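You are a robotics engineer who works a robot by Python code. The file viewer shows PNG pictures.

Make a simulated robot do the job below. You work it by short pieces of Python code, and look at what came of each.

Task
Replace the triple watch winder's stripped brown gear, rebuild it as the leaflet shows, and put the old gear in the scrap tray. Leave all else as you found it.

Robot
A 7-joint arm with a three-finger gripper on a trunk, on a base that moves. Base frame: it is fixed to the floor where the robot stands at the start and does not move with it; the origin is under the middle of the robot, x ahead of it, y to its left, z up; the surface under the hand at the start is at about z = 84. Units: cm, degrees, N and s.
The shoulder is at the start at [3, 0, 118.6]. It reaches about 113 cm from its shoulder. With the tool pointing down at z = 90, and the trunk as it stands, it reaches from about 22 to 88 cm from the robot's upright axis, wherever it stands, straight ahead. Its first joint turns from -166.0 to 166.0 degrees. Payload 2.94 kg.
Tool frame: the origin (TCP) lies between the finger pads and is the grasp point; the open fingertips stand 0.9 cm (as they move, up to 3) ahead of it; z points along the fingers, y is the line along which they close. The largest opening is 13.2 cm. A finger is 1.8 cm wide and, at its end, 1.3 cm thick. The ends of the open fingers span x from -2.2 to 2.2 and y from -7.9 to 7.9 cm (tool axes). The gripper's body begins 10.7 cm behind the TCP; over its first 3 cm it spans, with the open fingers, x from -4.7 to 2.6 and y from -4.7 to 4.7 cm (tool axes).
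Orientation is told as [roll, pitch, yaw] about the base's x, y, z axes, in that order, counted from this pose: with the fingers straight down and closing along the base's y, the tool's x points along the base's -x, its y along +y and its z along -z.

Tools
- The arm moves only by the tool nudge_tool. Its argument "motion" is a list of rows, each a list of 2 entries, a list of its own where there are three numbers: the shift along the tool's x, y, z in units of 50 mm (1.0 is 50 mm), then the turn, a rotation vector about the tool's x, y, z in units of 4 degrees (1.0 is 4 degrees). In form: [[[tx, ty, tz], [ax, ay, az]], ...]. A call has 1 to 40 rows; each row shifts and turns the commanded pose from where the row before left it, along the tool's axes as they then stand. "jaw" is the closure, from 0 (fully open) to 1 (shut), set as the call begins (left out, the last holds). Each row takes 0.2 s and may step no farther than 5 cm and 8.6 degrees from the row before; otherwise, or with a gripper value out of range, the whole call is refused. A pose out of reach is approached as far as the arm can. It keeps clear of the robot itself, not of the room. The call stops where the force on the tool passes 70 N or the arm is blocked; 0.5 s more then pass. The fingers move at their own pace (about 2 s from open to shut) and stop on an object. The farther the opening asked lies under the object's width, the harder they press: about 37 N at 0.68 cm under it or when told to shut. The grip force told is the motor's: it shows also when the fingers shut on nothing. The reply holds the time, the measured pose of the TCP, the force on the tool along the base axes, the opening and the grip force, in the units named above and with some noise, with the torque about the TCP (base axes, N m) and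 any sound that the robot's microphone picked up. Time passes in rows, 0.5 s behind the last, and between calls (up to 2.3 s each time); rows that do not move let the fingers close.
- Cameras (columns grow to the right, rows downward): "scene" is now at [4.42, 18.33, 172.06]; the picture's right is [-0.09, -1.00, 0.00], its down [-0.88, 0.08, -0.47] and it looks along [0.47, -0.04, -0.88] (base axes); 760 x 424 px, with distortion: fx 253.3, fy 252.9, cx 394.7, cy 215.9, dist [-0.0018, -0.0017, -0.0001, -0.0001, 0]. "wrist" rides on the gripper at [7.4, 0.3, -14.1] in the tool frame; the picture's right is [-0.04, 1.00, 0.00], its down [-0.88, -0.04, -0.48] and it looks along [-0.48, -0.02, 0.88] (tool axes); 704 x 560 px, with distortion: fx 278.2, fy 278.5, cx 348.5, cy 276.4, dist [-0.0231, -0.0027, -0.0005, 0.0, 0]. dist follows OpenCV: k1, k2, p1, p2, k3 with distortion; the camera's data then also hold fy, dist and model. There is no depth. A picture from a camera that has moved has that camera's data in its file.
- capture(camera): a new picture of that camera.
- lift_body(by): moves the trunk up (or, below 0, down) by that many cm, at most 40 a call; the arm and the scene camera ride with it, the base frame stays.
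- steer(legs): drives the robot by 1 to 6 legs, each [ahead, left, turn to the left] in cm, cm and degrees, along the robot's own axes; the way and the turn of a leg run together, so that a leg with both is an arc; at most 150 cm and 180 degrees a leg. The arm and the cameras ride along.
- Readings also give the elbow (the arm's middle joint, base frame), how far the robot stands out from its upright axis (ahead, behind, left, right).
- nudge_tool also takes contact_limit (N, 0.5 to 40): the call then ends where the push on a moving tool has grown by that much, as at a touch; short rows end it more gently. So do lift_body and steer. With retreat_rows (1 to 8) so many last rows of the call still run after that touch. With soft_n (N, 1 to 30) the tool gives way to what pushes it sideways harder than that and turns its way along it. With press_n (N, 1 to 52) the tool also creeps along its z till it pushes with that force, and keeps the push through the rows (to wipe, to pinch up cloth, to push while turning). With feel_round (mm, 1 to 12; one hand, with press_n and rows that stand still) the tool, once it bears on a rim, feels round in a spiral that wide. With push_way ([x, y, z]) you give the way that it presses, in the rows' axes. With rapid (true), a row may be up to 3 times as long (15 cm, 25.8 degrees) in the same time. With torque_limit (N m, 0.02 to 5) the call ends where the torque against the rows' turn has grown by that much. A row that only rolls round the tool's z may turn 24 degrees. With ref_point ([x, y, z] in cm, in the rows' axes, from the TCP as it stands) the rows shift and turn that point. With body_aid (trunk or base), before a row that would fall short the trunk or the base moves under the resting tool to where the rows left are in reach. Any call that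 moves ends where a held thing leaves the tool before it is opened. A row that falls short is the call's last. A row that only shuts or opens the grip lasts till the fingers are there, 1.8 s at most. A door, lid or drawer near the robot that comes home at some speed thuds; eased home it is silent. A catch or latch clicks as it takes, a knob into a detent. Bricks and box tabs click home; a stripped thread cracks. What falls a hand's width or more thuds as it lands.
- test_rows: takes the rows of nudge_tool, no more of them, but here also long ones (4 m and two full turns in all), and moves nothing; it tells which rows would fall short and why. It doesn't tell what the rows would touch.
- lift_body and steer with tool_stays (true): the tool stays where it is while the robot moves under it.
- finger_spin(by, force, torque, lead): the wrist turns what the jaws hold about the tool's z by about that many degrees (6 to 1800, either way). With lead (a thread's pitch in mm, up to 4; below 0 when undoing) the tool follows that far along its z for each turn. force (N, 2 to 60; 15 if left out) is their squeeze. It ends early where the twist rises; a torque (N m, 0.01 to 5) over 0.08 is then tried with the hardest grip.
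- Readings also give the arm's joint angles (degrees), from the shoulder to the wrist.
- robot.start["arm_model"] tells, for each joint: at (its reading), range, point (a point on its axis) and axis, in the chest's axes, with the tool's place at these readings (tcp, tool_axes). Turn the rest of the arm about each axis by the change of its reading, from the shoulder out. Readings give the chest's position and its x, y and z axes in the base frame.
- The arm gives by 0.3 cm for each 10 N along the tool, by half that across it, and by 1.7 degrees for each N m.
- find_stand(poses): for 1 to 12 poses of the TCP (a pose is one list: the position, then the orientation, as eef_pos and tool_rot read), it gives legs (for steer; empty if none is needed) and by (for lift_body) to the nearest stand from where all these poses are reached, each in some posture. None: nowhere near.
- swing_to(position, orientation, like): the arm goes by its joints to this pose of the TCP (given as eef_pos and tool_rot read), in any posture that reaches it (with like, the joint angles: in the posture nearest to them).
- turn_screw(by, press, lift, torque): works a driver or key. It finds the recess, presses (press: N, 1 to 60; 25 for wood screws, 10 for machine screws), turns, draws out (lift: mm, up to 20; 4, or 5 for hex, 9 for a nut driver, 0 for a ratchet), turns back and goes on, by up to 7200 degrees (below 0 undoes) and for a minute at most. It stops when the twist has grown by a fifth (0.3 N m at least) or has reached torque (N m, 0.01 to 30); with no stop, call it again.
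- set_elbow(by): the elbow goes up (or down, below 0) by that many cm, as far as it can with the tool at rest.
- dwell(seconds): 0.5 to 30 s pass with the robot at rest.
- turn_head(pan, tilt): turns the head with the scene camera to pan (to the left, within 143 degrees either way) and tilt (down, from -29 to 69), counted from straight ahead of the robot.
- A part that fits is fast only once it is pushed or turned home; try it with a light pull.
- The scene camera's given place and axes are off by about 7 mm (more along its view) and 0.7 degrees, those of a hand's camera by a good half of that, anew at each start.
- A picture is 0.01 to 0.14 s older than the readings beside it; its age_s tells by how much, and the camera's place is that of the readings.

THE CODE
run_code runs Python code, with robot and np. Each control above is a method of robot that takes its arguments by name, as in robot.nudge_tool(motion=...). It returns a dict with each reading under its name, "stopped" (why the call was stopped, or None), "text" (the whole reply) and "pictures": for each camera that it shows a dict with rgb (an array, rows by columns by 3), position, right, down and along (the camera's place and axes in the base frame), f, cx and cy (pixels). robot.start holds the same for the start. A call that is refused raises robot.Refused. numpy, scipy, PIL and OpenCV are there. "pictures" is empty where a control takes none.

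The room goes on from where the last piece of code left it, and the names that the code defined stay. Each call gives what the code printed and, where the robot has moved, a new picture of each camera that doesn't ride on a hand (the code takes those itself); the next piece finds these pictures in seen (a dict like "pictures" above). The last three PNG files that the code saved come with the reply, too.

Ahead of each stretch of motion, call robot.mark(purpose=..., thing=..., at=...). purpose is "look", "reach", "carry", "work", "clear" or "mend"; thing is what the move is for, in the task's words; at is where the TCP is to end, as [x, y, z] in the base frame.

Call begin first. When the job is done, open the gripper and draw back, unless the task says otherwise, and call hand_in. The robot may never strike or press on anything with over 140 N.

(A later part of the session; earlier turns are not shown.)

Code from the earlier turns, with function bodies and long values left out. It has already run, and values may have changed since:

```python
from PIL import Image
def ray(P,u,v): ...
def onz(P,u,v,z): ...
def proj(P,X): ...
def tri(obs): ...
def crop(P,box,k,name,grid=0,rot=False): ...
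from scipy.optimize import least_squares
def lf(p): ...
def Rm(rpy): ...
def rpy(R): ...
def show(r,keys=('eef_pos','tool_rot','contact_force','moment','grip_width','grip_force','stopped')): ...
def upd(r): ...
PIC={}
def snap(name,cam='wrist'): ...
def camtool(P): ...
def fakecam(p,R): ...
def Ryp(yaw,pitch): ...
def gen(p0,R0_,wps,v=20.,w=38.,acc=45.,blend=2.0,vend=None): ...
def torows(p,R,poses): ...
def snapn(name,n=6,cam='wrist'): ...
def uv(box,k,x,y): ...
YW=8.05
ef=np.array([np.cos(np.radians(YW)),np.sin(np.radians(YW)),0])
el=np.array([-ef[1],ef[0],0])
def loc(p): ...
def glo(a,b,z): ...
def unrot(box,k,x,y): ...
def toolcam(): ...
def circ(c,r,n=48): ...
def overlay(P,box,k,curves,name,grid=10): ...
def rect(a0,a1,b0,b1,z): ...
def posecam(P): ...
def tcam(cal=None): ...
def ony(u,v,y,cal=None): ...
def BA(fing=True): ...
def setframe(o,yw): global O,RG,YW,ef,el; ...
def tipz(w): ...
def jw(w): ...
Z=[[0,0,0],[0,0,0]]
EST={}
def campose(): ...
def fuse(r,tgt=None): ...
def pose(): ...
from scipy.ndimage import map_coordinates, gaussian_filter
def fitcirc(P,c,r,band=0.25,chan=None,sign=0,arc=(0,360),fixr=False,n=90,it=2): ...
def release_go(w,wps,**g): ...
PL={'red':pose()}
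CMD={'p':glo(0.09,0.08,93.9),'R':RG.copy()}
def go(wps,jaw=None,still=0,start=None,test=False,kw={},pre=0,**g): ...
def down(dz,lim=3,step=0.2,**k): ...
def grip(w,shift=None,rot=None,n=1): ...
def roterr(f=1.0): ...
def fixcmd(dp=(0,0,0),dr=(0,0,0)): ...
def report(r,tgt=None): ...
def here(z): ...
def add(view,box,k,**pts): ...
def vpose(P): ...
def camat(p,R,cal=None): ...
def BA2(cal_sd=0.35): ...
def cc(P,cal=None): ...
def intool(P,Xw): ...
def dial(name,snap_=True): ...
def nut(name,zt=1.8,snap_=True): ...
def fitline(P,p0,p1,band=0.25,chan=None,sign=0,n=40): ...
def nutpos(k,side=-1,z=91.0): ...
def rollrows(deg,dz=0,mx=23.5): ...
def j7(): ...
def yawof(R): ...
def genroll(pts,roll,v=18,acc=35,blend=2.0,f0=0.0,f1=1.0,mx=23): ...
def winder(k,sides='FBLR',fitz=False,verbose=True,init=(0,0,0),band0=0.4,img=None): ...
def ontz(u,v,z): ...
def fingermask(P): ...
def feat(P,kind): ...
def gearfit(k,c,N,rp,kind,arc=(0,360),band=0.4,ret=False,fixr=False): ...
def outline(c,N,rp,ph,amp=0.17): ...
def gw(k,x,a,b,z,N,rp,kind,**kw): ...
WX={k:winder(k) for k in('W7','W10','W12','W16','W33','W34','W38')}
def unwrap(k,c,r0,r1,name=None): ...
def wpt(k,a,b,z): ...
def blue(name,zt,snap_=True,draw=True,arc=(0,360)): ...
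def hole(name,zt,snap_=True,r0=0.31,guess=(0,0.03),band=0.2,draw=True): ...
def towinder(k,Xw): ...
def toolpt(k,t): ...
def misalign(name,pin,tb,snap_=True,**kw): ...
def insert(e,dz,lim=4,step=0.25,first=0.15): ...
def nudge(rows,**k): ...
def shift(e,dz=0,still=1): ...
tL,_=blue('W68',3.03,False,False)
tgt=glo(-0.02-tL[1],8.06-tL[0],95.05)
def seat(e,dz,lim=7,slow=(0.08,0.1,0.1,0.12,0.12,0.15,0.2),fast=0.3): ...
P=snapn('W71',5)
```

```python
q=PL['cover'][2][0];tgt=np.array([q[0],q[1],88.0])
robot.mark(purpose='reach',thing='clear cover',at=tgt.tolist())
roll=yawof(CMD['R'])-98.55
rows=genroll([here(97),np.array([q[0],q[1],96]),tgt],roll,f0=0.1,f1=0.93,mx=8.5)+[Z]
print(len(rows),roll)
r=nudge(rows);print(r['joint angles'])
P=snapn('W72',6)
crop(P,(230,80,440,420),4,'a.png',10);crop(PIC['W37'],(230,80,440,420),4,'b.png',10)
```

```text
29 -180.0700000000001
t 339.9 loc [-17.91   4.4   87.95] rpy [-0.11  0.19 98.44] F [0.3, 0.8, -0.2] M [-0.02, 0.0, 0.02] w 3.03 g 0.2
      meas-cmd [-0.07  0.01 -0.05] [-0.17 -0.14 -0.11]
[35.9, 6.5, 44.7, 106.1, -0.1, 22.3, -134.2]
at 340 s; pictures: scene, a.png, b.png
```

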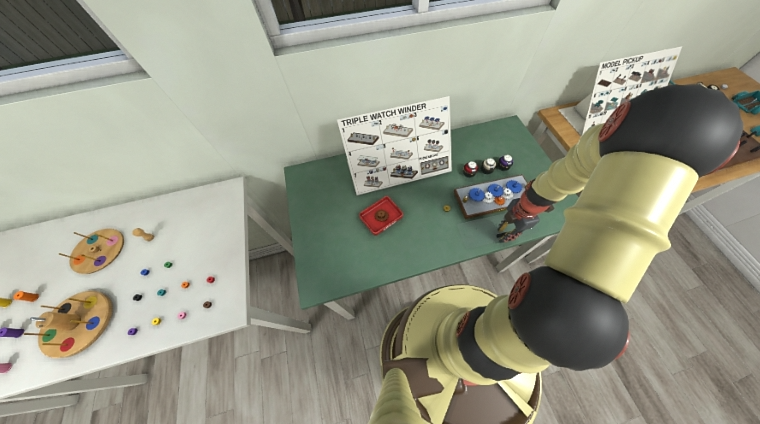

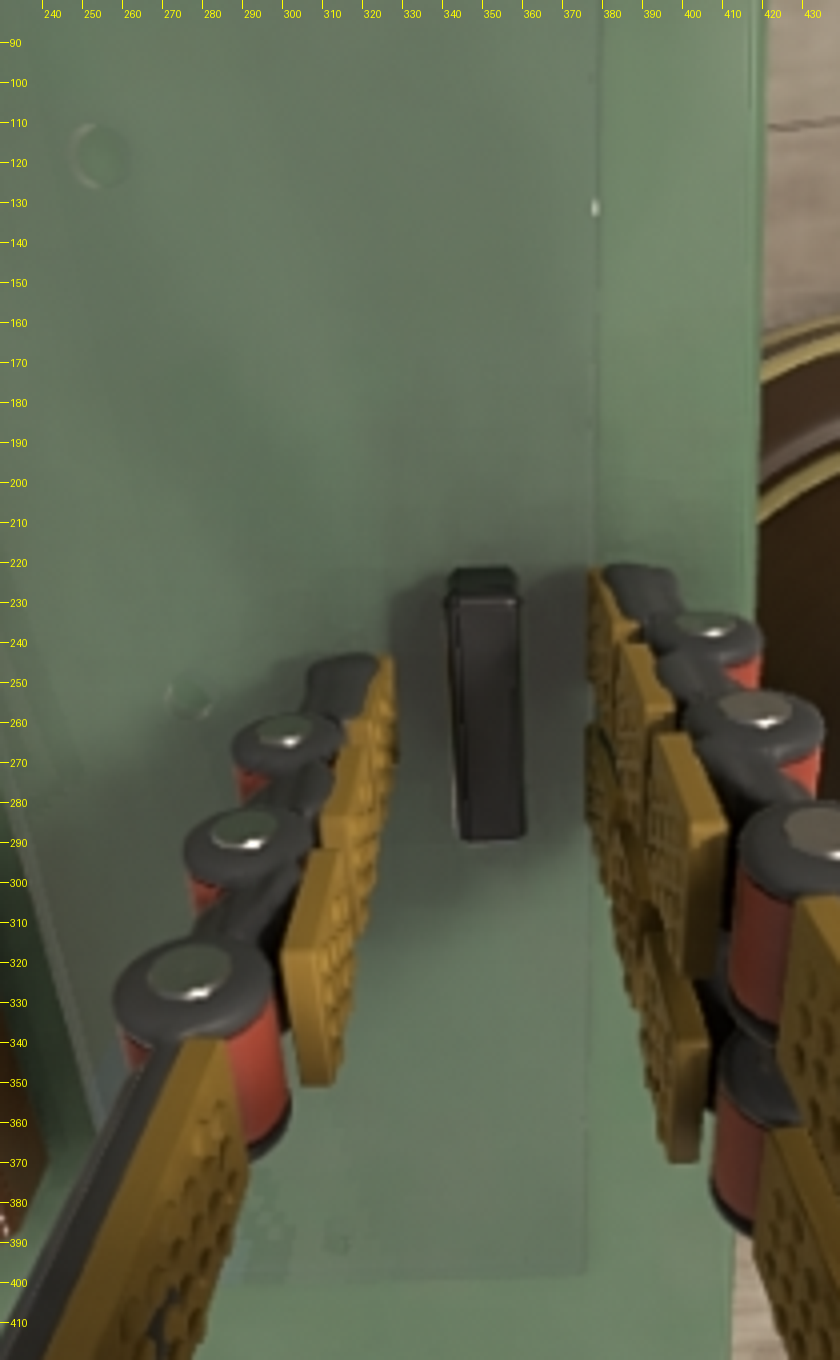

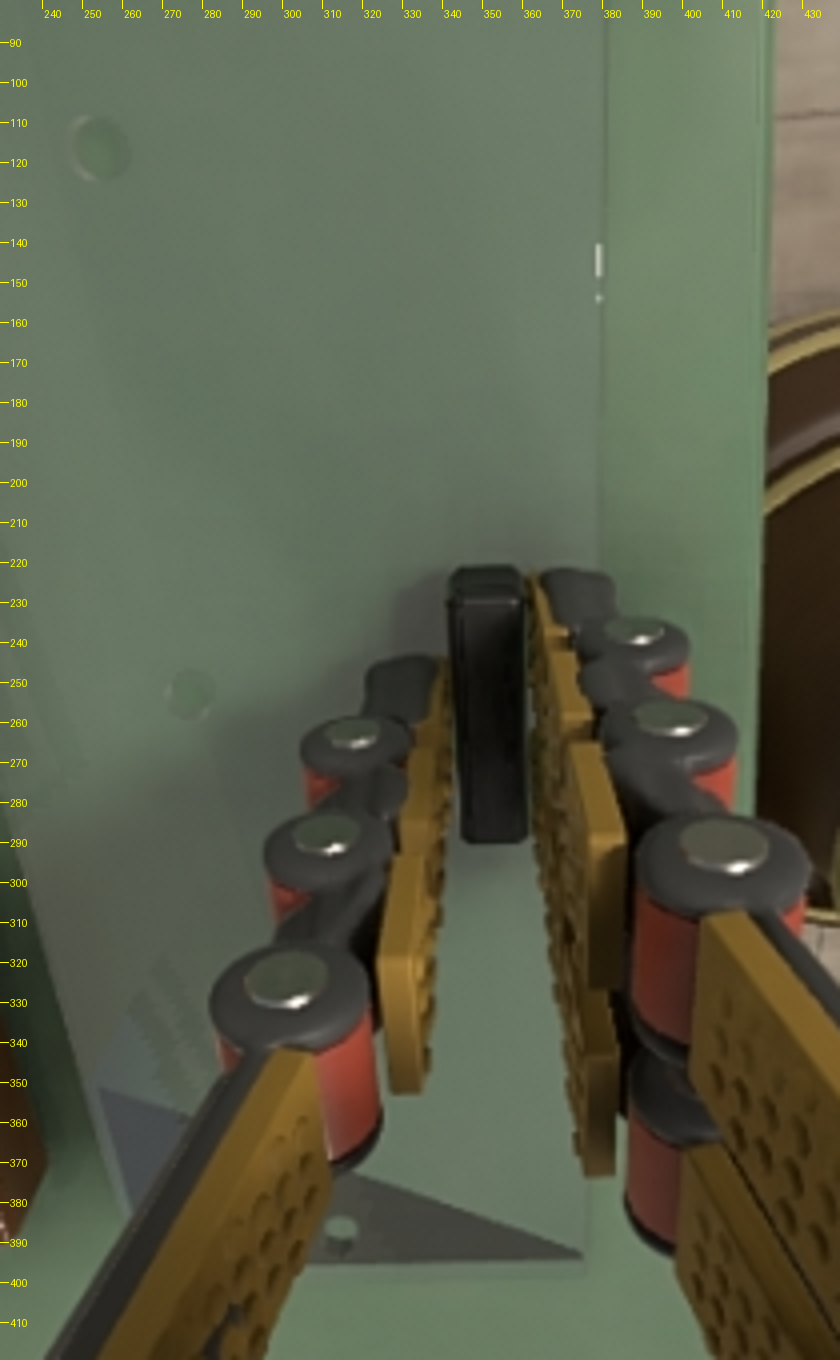

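```python
r=grip(0.45,[-0.08,-0.04,0.27],[0,0,-0.1],n=3)
P=snapn('W73',10)
def enh(P,box,k,name,gain=5):
    g=P['rgb'].astype(float);lo=np.stack([gaussian_filter(g[...,j],6) for j in range(3)],2);Q=dict(P);Q['rgb']=np.clip(128+gain*(g-lo),0,255).astype(np.uint8);crop(Q,box,k,name,10)
def side(ks,box,k,name,gain=5):
    ims=[]
    for kk in ks: enh(PIC[kk],box,k,'t.jpg',gain);ims.append(np.array(Image.open('t.jpg')))
    Image.fromarray(np.hstack(ims)).save(name)
side(('W37','W73'),(235,95,295,275),6,'a.png');side(('W37','W73'),(290,340,400,415),7,'b.png');side(('W37','W73'),(330,0,400,300),4,'c.png',3)
```

```text
t 340.8 loc [-17.89   4.5   87.69] rpy [-0.1   0.13 98.37] F [-0.1, -0.2, 0.8] M [-0.01, -0.03, 0.02] w 1.21 g 19.4
    mean force: [0.12, -0.34, -0.26]
      meas-cmd [-0.09  0.02 -0.04] [-0.12 -0.12 -0.28]
at 341 s; pictures: scene, a.png, b.png, c.png
```

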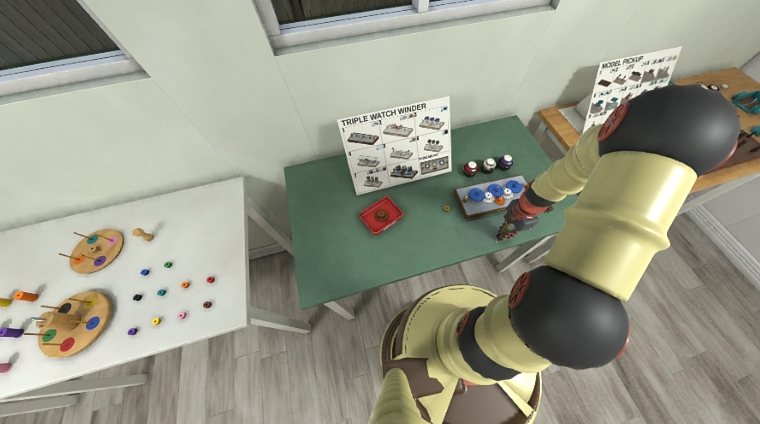

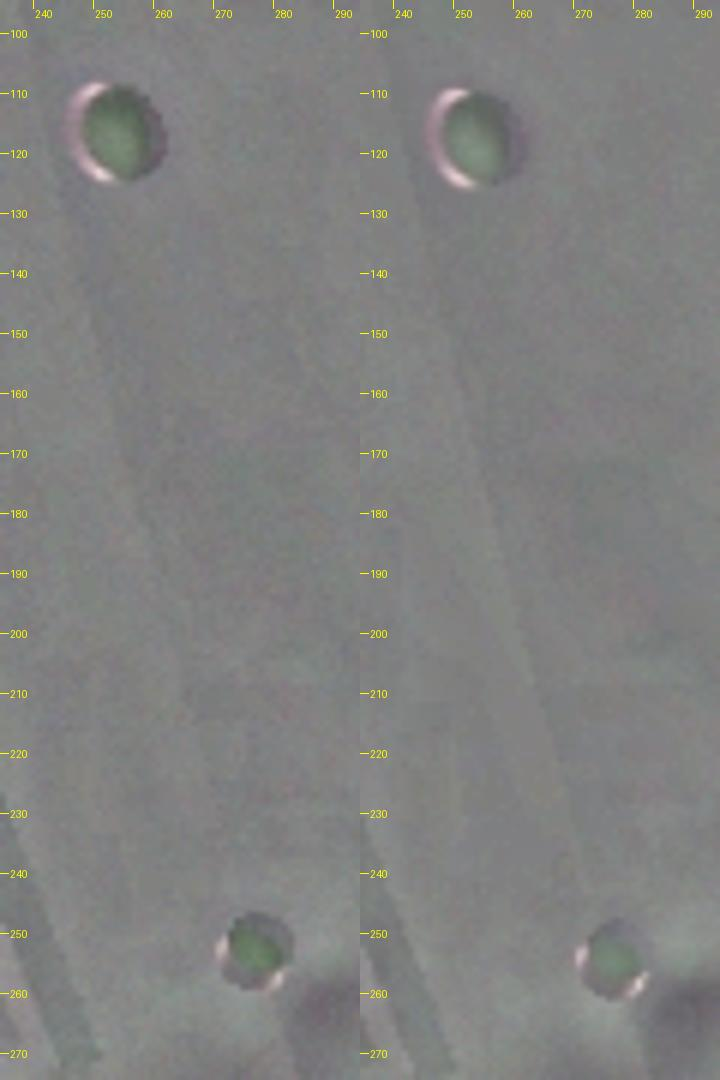

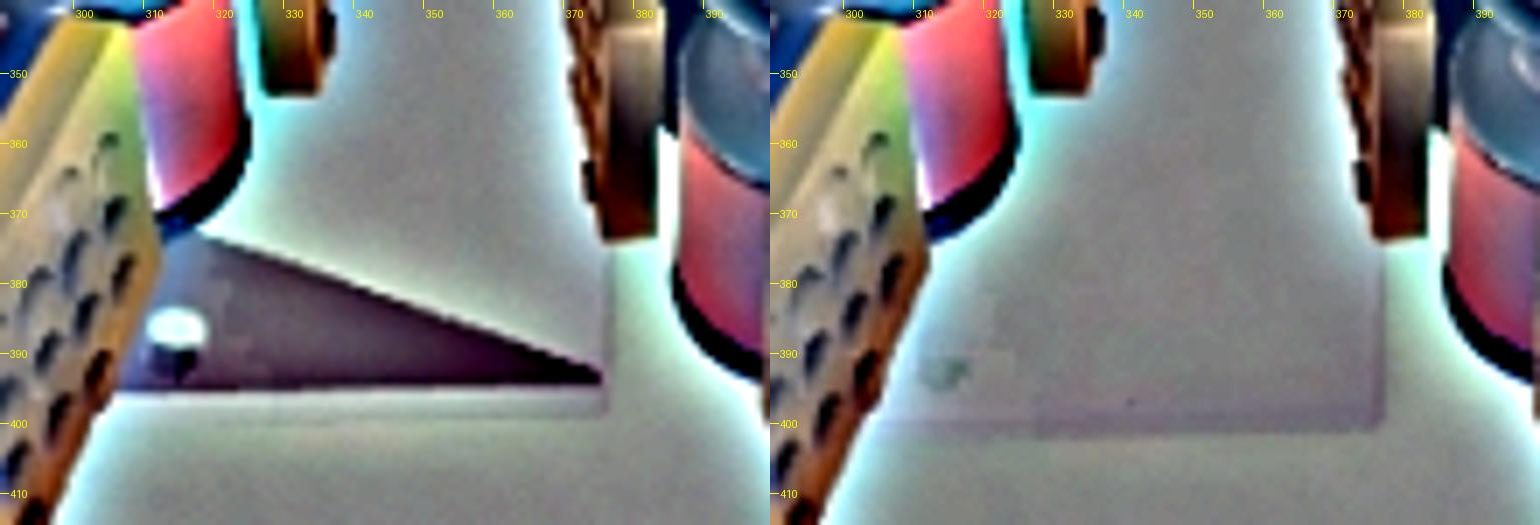

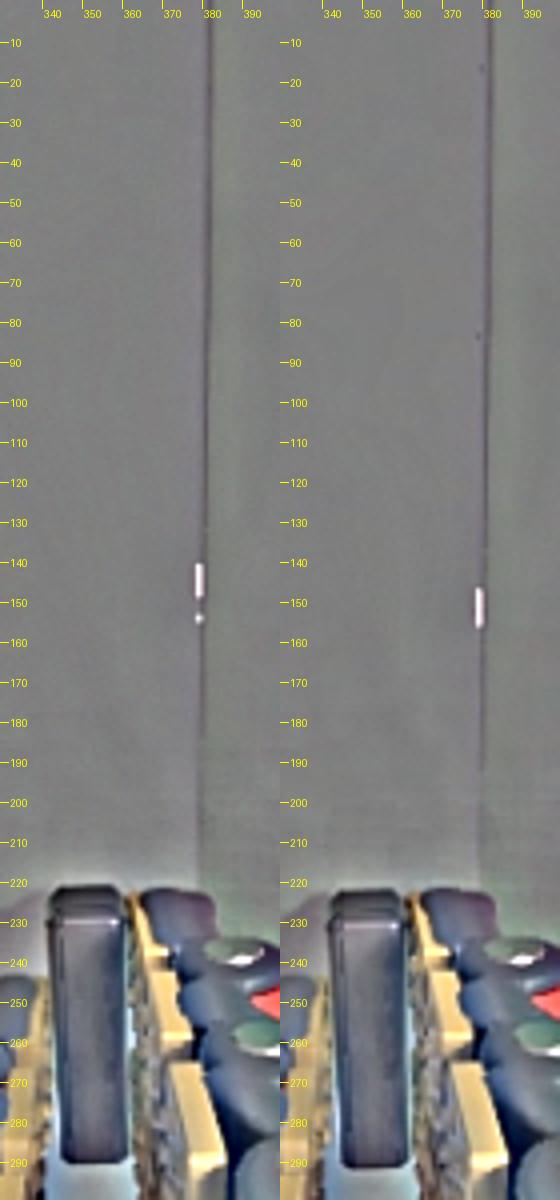

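```python
def winderP(k,verbose=True):
    """winder pose with b taken from the right blue wheel"""
    x=winder(k,sides='FB',fitz=True,verbose=False);x[1]=0
    C,r_,ph,am,fr=gearfit(k,glo(x[0]-0.05,-8.0,87.95+x[3]),30,2.92,'blue');x[1]=loc(C)[1]+8.0
    WX[k]=x
    if verbose: print(k,'winder',x.round(3),'wheel',towinder(k,C).round(3),round(r_,3),round(am,2))
    return x
for k in('W34','W35','W36','W16'): winderP(k)
print(winder('W16',fitz=True))
H37=[ontz(253.0,116.6,3.15),ontz(276.3,253.6,3.15)];H73=[ontz(253.0,117.6,3.15),ontz(276.2,254.9,3.15)]
print(np.round(H37,3),np.round(H73,3))
for k in('W35','W36'):
    print(k,[towinder(k,toolpt(k,h)).round(3) for h in H37],'tcp',towinder(k,vpose(PIC[k])[0]).round(3),'yaw',round(yawof(vpose(PIC[k])[1])-YW-WX[k][2],2))
for k in('W35','W36'): 
    P=cc(k);print([towinder(k,onz(P,u,v,91.1+WX[k][3])).round(2) for u,v in ([] )])
side(('W35','W36'),(235,95,305,275),6,'a.png',2)
```

```text
W34 winder [-0.049  0.131  0.079  0.013] wheel [-0.049 -8.    87.963] 2.948 0.17
W35 winder [-0.025  0.156 -0.059 -0.023] wheel [-0.047 -8.    87.927] 2.956 0.17
W36 winder [ 0.1    0.141 -0.023 -0.045] wheel [-0.048 -8.    87.905] 2.956 0.16
W16 winder [ 0.068  0.161 -0.174  0.006] wheel [-0.044 -8.    87.956] 2.935 0.13
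W16 winder [ 0.069  0.161 -0.176  0.008] {'F': 61, 'B': 58, 'L': 0, 'R': 33} res 0.006
[ 0.06885978  0.16133325 -0.17644749  0.00840033]
[[ 8.004 -4.949  3.15 ]
 [ 0.095 -4.991  3.15 ]] [[ 7.957 -4.959  3.15 ]
 [ 0.002 -5.013  3.15 ]]
W35 [array([-0.069, -8.016, 89.744]), array([-0.042, -0.107, 89.771])] tcp [-5.035 -0.032 92.917] yaw 90.11
W36 [array([-0.105, -7.969, 92.029]), array([-0.067, -0.061, 92.053])] tcp [-5.051  0.023 95.214] yaw 90.02
[]
[]
at 341 s; pictures: a.png
```

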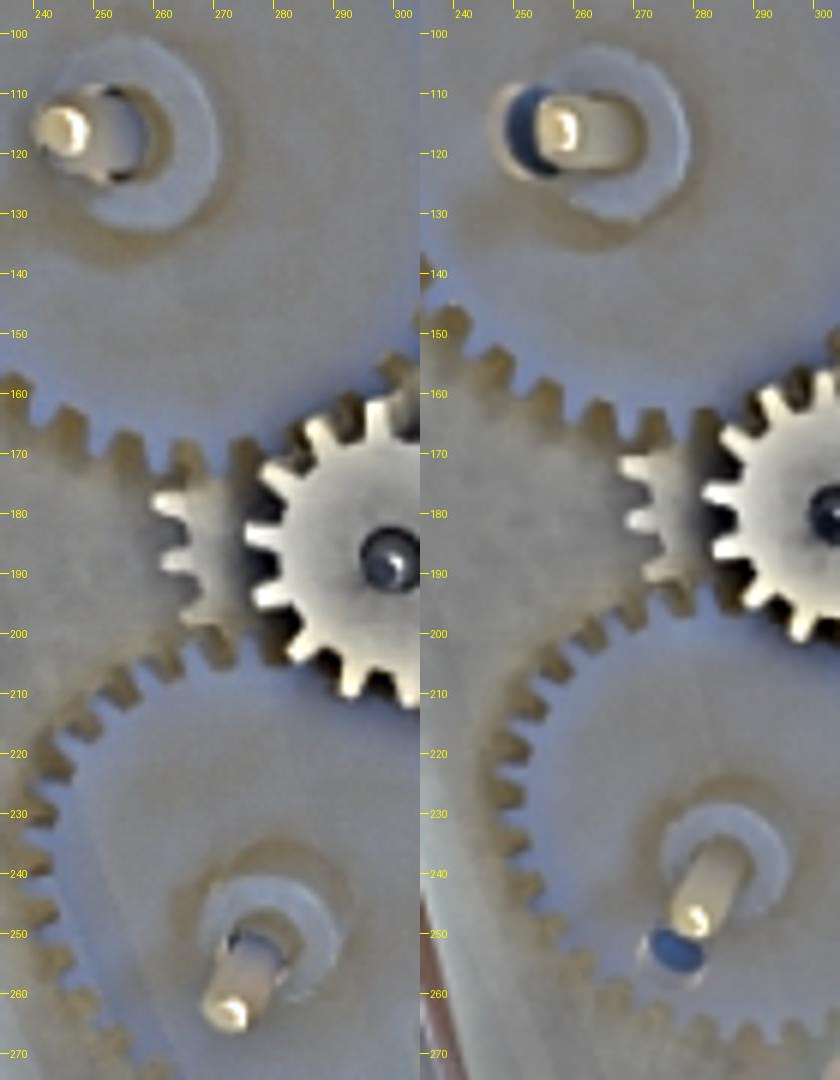

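```python
def coveredge(k):
    g=PIC[k]['rgb'].astype(float);f=gaussian_filter(g[...,1]-0.5*(g[...,0]+g[...,2])*0.6,(3,0.5));pts=[]
    for v in list(range(5,130,5))+list(range(165,200,5))+[380,385,390,395]:
        u0=int(round(382-5*v/390));seg=f[v,u0-5:u0+6];gr=np.gradient(seg);i=gr[1:-1].argmax()+1
        pts.append(ontz(u0-5+i+0.5*(gr[i-1]-gr[i+1])/(gr[i-1]-2*gr[i]+gr[i+1]),v,3.3))
    pts=np.array(pts);s=least_squares(lambda x:x[0]+x[1]*pts[:,0]-pts[:,1],[1.7,0],loss='cauchy',f_scale=0.02);return s.x[0],np.degrees(s.x[1]),np.median(abs(s.fun))
print(coveredge('W37'),coveredge('W73'))
fixcmd((-0.06,0,-0.03),(-0.13,-0.1,-0.18))
RCv=Ryp(YW+90.1,0)
tgt=glo(-5.03,-0.06,95.25)
robot.mark(purpose='carry',thing='clear cover',at=glo(-5.03,-0.06,92.9).tolist())
r=go([(here(96.3),CMD['R']),(glo(-5.03,-0.06,97.3),RCv),(tgt,RCv)],v=12,acc=22,blend=1.2,still=2)
def covererr(k,snap_=True):
    if snap_: snapn(k,6)
    x=winderP(k);p,R=vpose(PIC[k]);hs=[towinder(k,toolpt(k,h)) for h in H73];print('holes',np.round(hs,3).tolist(),'tcp',towinder(k,p).round(3),'z rel',round(p[2]-x[3],2),'yaw',round(yawof(R)-YW-x[2],2),'rp',rpy(R)[:2].round(2))
    return towinder(k,p),yawof(R)-YW-x[2]
covererr('W74');side(('W36','W74'),(235,95,305,275),6,'a.png',2)
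Image.fromarray(PIC['W74']['rgb']).resize((1056,840),Image.BICUBIC).save('b.png')
```

```text
(np.float64(1.8655183540214344), np.float64(0.05209635019030632), np.float64(0.005265537375283569)) (np.float64(1.8771873724365449), np.float64(-0.003241382082579312), np.float64(0.0043489427715455165))
t 344.1 loc [-5.   -0.14 95.22] rpy [-0.03  0.18 98.93] F [-1.0, -0.6, -1.8] M [-0.03, 0.06, 0.03] w 1.21 g 24.4
    mean force: [-0.06, -0.14, -2.19]
      meas-cmd [ 0.03 -0.08 -0.03] [-0.17 -0.06  0.35]
W74 winder [ 0.031  0.092 -0.02   0.017] wheel [-0.045 -8.    87.967] 2.955 0.16
holes [[-0.011, -8.165, 92.102], [-0.021, -0.21, 92.077]] tcp [-5.035 -0.238 95.224] z rel 95.21 yaw 90.46 rp [-0.03  0.18]
at 344 s; pictures: scene, a.png, b.png
```

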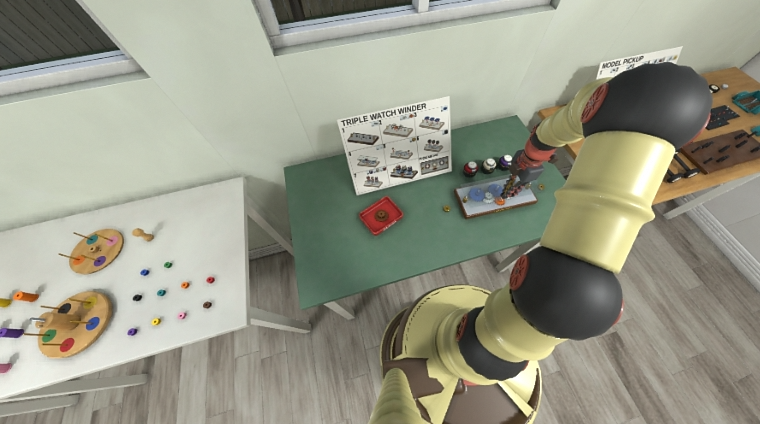

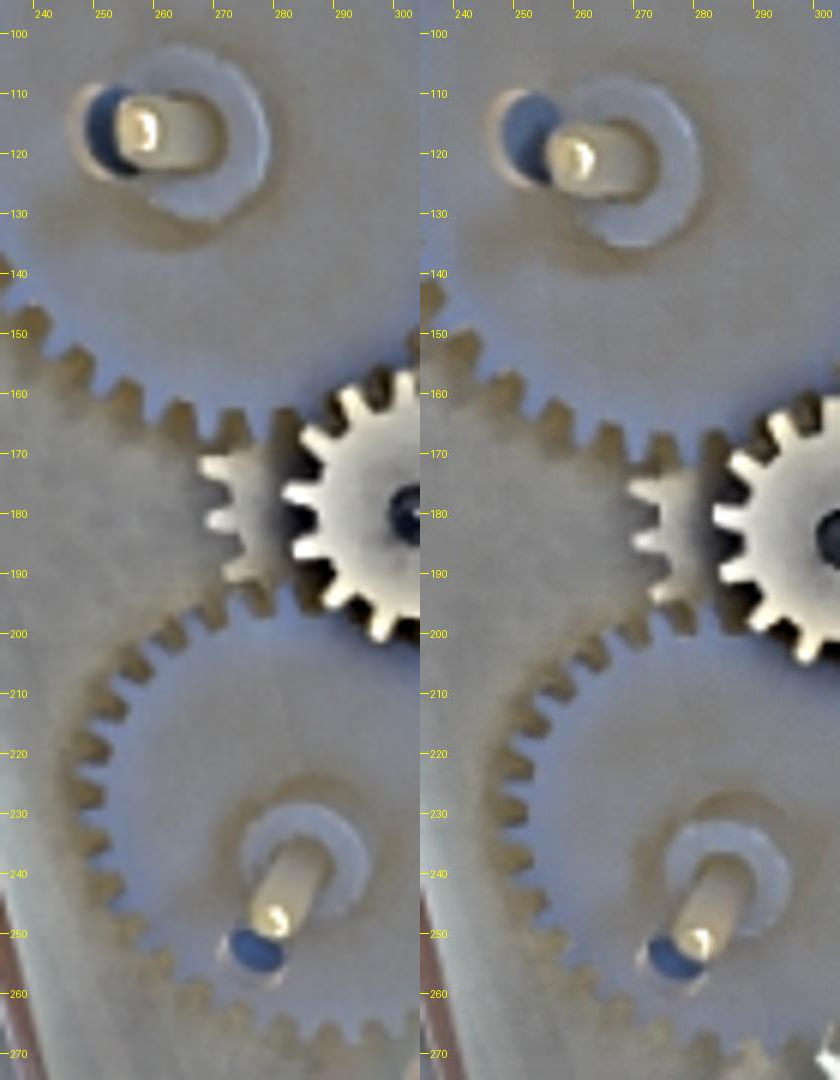

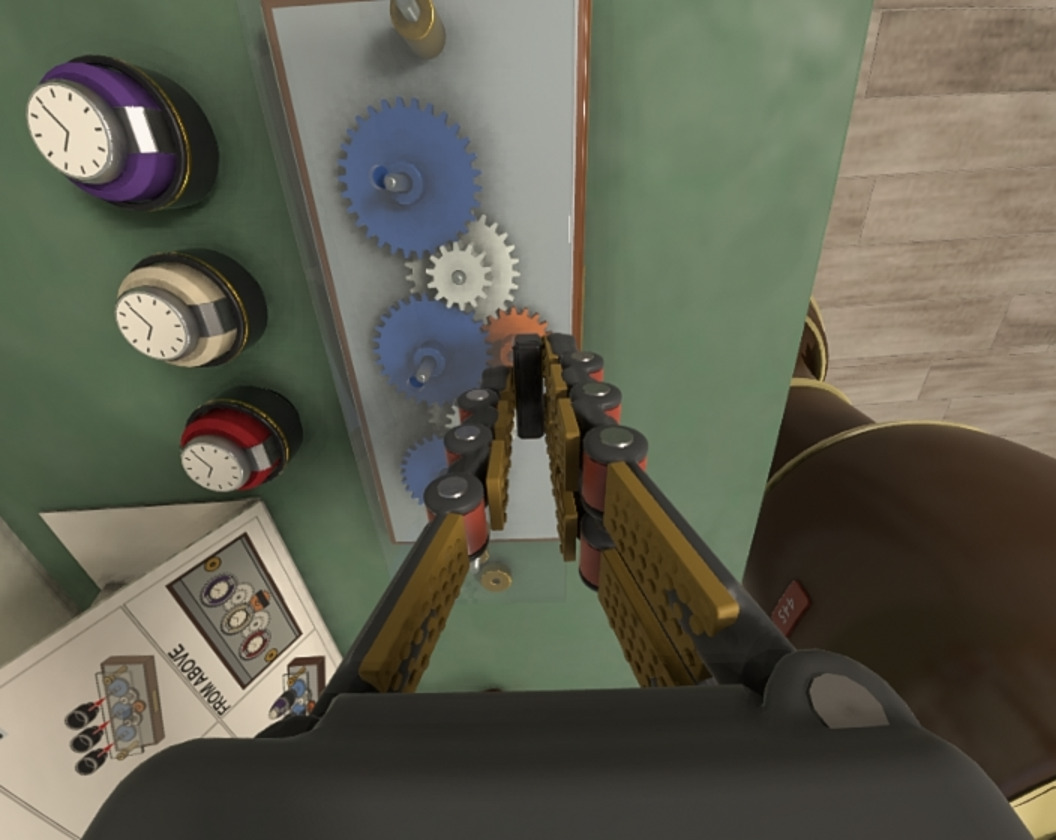

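```python
def shiftrot(e,dz,roll,still=1,**k):
    R=CMD['R'];return nudge([[(R.T@(e[0]*ef+e[1]*el+np.array([0,0,dz]))/5).tolist(),[0,0,roll/4]]]+[Z]*still,**k)
r=shiftrot([-0.01,0.15],-0.3,0.42)
covererr('W75');side(('W36','W75'),(235,95,305,275),6,'a.png',2)
```

```text
t 344.7 loc [-4.96 -0.02 94.95] rpy [ 0.1   0.16 98.46] F [1.0, 0.2, -2.7] M [0.01, 0.07, 0.02] w 1.21 g 24.4
      meas-cmd [ 0.08 -0.11  0.  ] [-0.17  0.08  0.3 ]
W75 winder [ 0.007  0.112  0.028 -0.093] wheel [-0.042 -8.    87.857] 2.956 0.16
holes [[-0.026, -8.1, 91.815], [0.035, -0.145, 91.793]] tcp [-4.972 -0.13  94.952] z rel 95.05 yaw 89.95 rp [0.1  0.16]
at 345 s; pictures: scene, a.png
```

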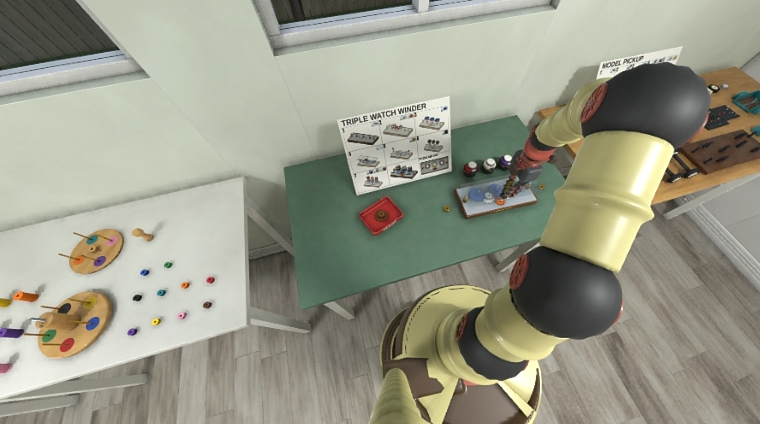

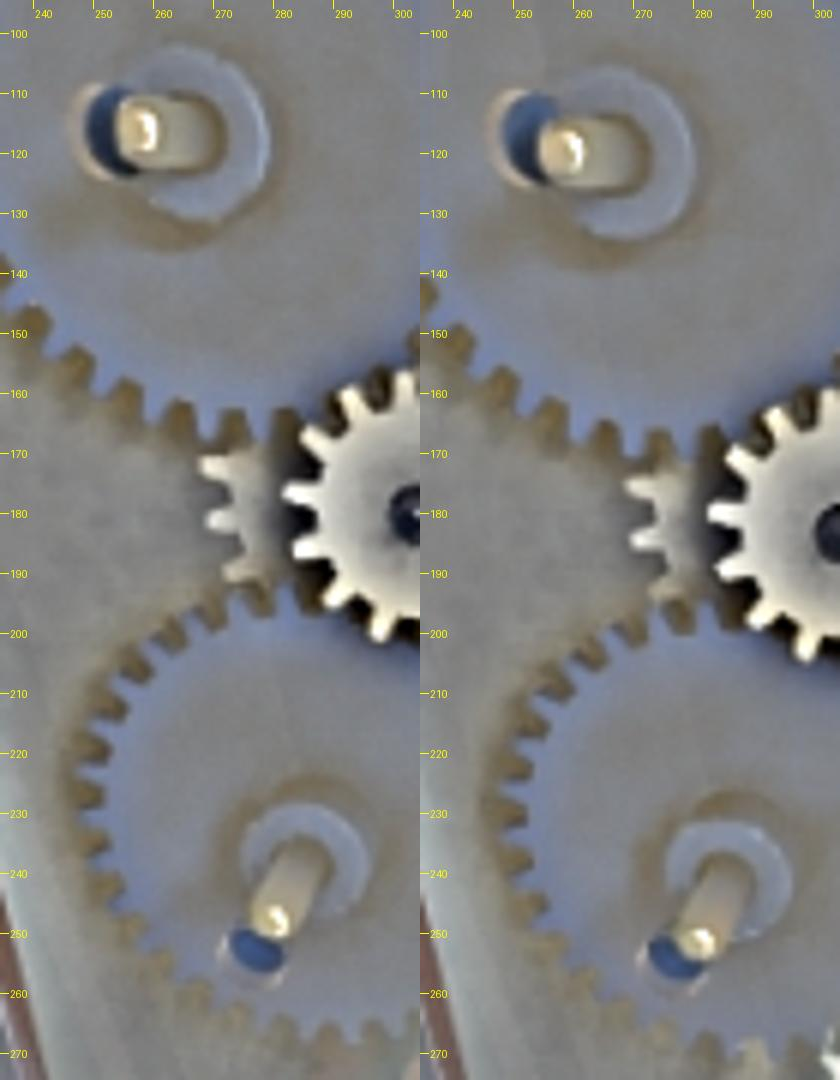

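```python
robot.mark(purpose='work',thing='clear cover',at=glo(-5.03,0.05,92.9).tolist())
r=seat([-0.05,0.08],CMD['p'][2]-92.5,lim=6,slow=(0.08,0.1,0.1,0.12,0.12,0.12,0.12,0.12,0.15),fast=0.2)
covererr('W76');side(('W35','W76'),(235,95,305,275),6,'a.png',2)
Image.fromarray(PIC['W76']['rgb']).resize((1408,1120),Image.BICUBIC).save('b.png')
```

```text
t 348.8 loc [-5.1   0.17 92.88] rpy [-0.19  0.03 98.52] F [0.2, -0.6, 1.1] M [0.06, -0.01, -0.05] w 1.21 g 24.4
    stopped in row 18: the force on the tool changed by as much as was asked; the commanded pose now lies on the row's line, as far along as the tool got
      meas-cmd [-0.01 -0.    0.  ] [-0.   -0.19  0.36]
W76 winder [ 0.03   0.135 -0.051  0.049] wheel [-0.048 -8.    87.999] 2.957 0.17
holes [[-0.151, -7.925, 89.748], [-0.109, 0.03, 89.745]] tcp [-5.131  0.026 92.878] z rel 92.83 yaw 90.09 rp [-0.19  0.03]
at 349 s; pictures: scene, a.png, b.png
```

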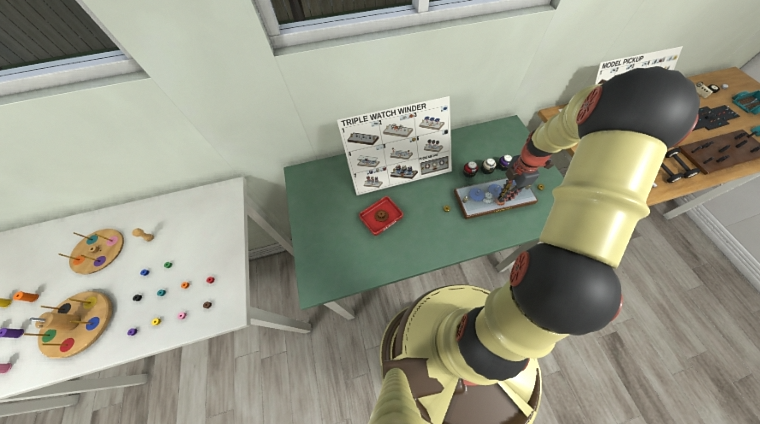

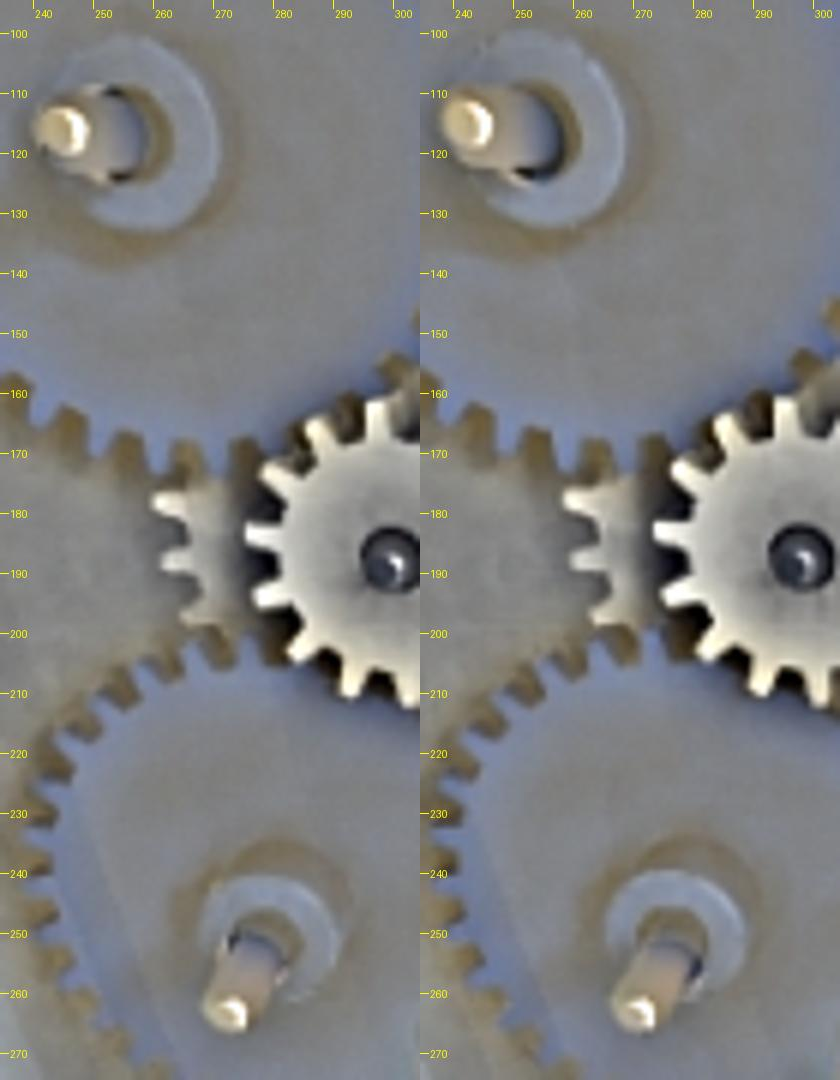

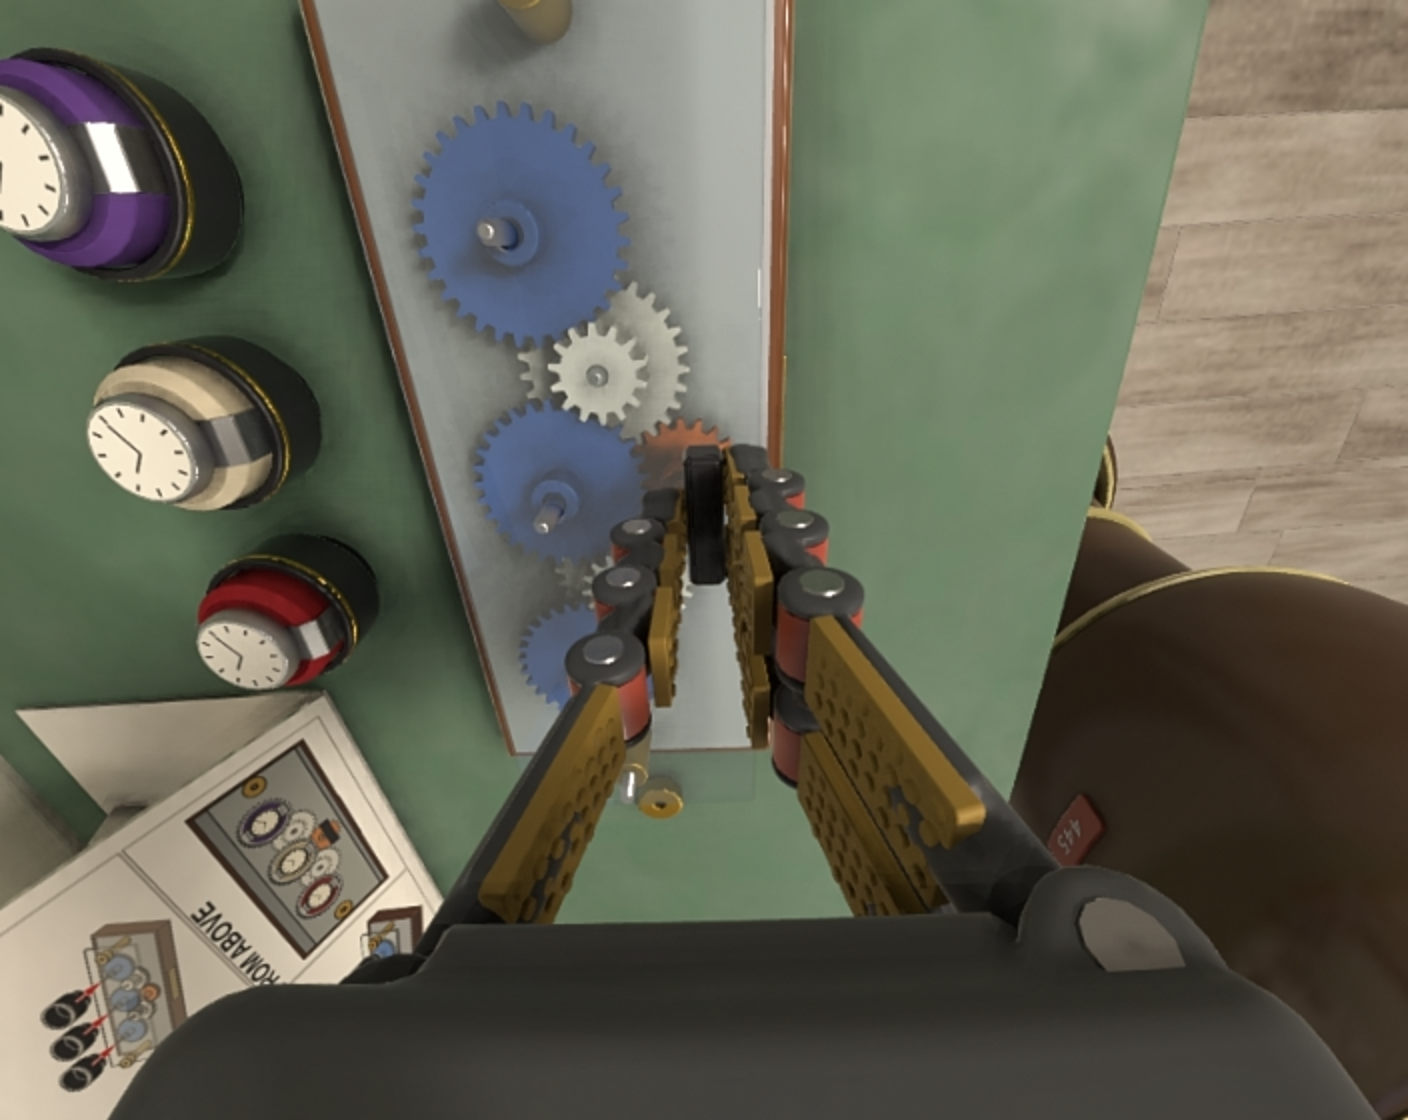

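```python
fixcmd(dr=(-0.08,-0.05,0.2))
setframe(glo(0.03,0.08,0)[:2],YW)
robot.mark(purpose='clear',thing='clear cover',at=here(96).tolist())
r=grip(4.0,[0,0,-0.25])
RT=Ryp(116,0)
q=PL['nutR'][0];tgt=np.array([q[0],q[1],87.5])
robot.mark(purpose='reach',thing='right brass thumb nut',at=[q[0],q[1],87.25])
r=go([(here(96.3),CMD['R']),(np.array([q[0],q[1],96.3]),RT),(tgt,RT)],v=18,acc=35,still=1);print(r['joint angles'])
def nuthole(name,zt,snap_=True,guess=(0,0.08)):
    P=snapn(name,4) if snap_ else PIC[name];p,R=vpose(P)
    c,rad,e=fitcirc(cc(P),p+R@np.array([guess[0],guess[1],zt]),0.36,band=.28,sign=1,it=5);t=intool(P,c)
    print(name,'nut hole in tool',t.round(3),round(rad,3),round(e,3));overlay(cc(P),(290,190,420,310),8,[circ(c,rad),circ(c,1.27)],'a.png');return t
t=nuthole('W77',EST['p'][2]-85.38)
```

```text
t 350.1 loc [-5.29 -0.01 92.93] rpy [-0.1  -0.01 98.48] F [-0.2, -0.3, 0.0] M [0.01, 0.03, -0.02] w 3.94 g 0.0
      meas-cmd [-0.17 -0.1  -0.2 ] [ 0.1  -0.05  0.12]
t 353.1 loc [ -1.34 -20.81  87.48] rpy [ -0.21  -0.04 115.86] F [0.2, 0.3, -0.1] M [-0.04, 0.0, -0.05] w 3.94 g 0.0
      meas-cmd [-0.04 -0.13 -0.02] [ 0.13 -0.17 -0.14]
[41.0, 43.7, 25.5, 61.6, 0.4, 48.7, -157.1]
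W77 nut hole in tool [-0.228  0.062  2.101] 0.366 0.004
at 353 s; pictures: scene, a.png
```

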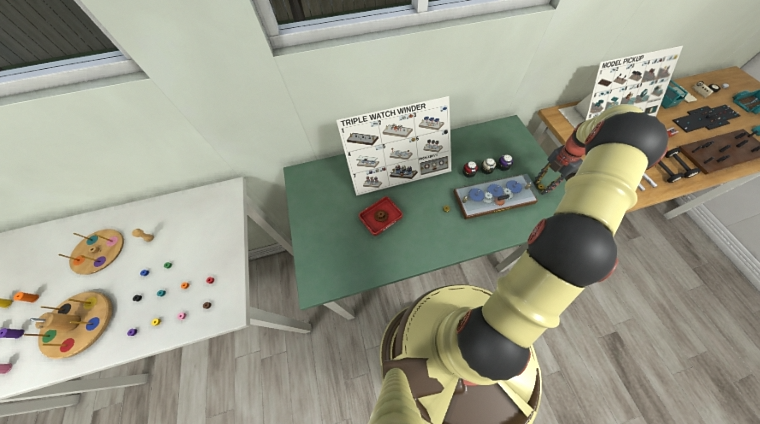

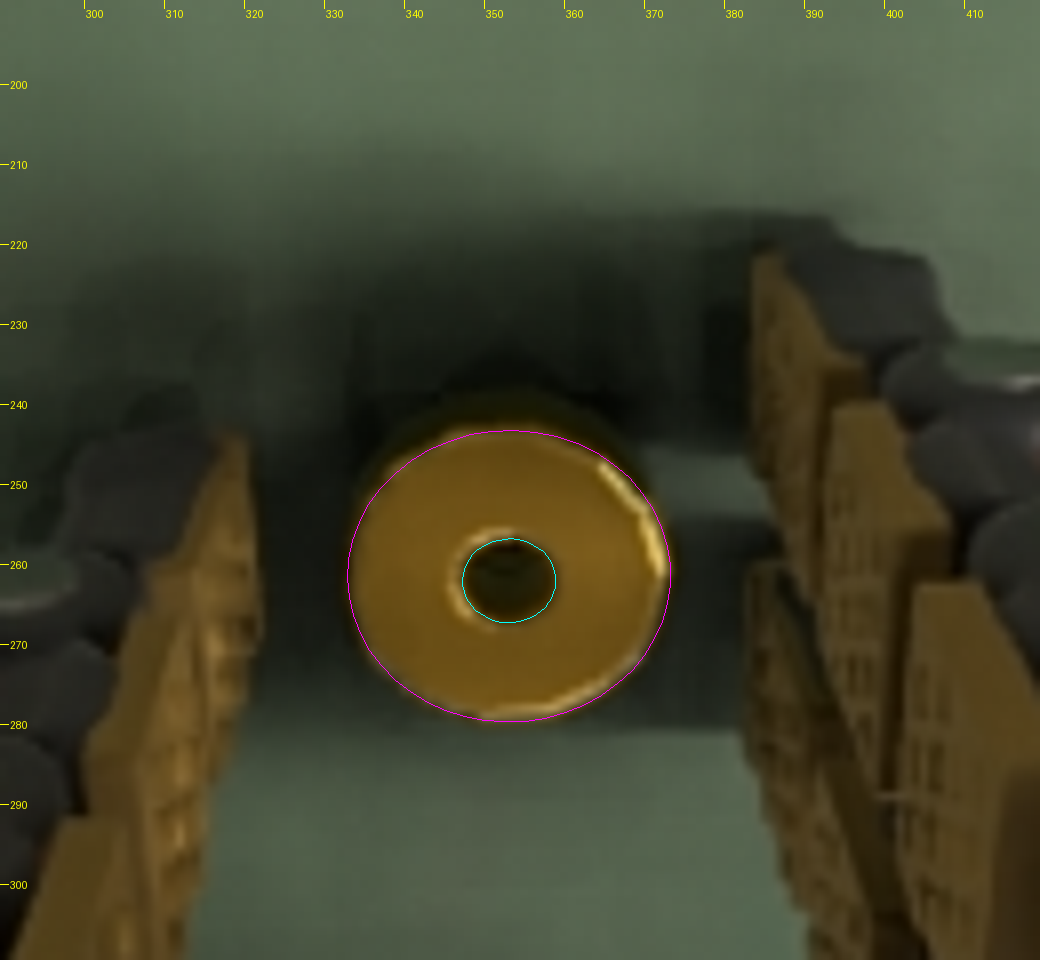

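```python
r=grip(1.95,[-0.16,-0.02,0.2],n=3)
hR=nuthole('W78',1.88)
for k,zt in(('W17',1.75),('W18',1.78),('W26',1.85),('W24',1.85),('W25',1.85),('W29',1.9),('W31_2',1.85),('W31_3',1.85),('W32',1.85)):
    P=PIC[k];p,R=vpose(P);c,rad,e=fitcirc(cc(P),p+R@np.array([-0.03,0.1,zt]),0.36,band=.28,sign=1,it=5)
    WX[k]=winder(k,fitz=True,band0=0.5);print('    stud',towinder(k,c).round(3),'z rel',round(c[2]-WX[k][3],2),round(rad,2))
for k in('W33','W70','W71','W39'):
    WX[k]=winder(k,fitz=True,verbose=False);c,rad,e=fitcirc(cc(k),wpt(k,-1.27,13.41,89.35+WX[k][3]),0.75,band=.2,chan=(1,0,-1),sign=-1,it=3);print(k,towinder(k,c).round(3),round(rad,3))
```

```text
t 354.0 loc [ -1.36 -20.72  87.14] rpy [ -0.19  -0.08 115.89] F [0.0, 0.6, -0.8] M [0.0, 0.03, -0.01] w 2.43 g 15.4
    mean force: [-0.09, -0.08, 0.01]
      meas-cmd [-0.03 -0.19 -0.16] [ 0.16 -0.13 -0.11]
W78 nut hole in tool [-0.101  0.074  1.88 ] 0.355 0.003
W17 winder [ 0.105  0.16  -0.192  0.049] {'F': 55, 'B': 55, 'L': 0, 'R': 14} res 0.005
    stud [ -1.248 -13.432  91.004] z rel 90.95 0.35
W18 winder [ 0.099  0.164 -0.192  0.054] {'F': 52, 'B': 57, 'L': 0, 'R': 12} res 0.005
    stud [ -1.244 -13.47   90.966] z rel 90.91 0.35
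W26 winder [-0.013 -0.106 -0.224  0.022] {'F': 5, 'B': 119, 'L': 0, 'R': 35} res 0.005
    stud [ -1.336 -13.305  91.402] z rel 91.38 0.35
W24 winder [ 0.175 -0.027 -0.253 -0.013] {'F': 18, 'B': 30, 'L': 0, 'R': 36} res 0.005
    stud [ -1.295 -13.34   91.313] z rel 91.33 0.36
W25 winder [ 0.039 -0.054 -0.152  0.036] {'F': 28, 'B': 118, 'L': 6, 'R': 36} res 0.004
    stud [ -1.335 -13.372  91.351] z rel 91.32 0.37
W29 winder [-0.017  0.012 -0.177  0.028] {'F': 34, 'B': 100, 'L': 17, 'R': 0} res 0.005
    stud [-1.319 13.366 91.039] z rel 91.01 0.4
W31_2 winder [-0.136 -0.078  0.029 -0.016] {'F': 41, 'B': 56, 'L': 6, 'R': 0} res 0.003
    stud [-1.253 13.368 91.487] z rel 91.5 0.36
W31_3 winder [-0.121  0.097  0.119 -0.077] {'F': 39, 'B': 57, 'L': 6, 'R': 0} res 0.005
    stud [-1.281 13.354 91.583] z rel 91.66 0.36
W32 winder [-0.064  0.055  0.053 -0.044] {'F': 41, 'B': 57, 'L': 7, 'R': 0} res 0.003
    stud [-1.304 13.401 91.798] z rel 91.84 0.36
W33 [-1.269 13.39  89.234] 0.792
W70 [-1.262 13.409 89.354] 0.781
W71 [-1.255 13.409 89.356] 0.778
W39 [-1.251 13.418 89.33 ] 0.777
at 354 s; pictures: scene, a.png
```

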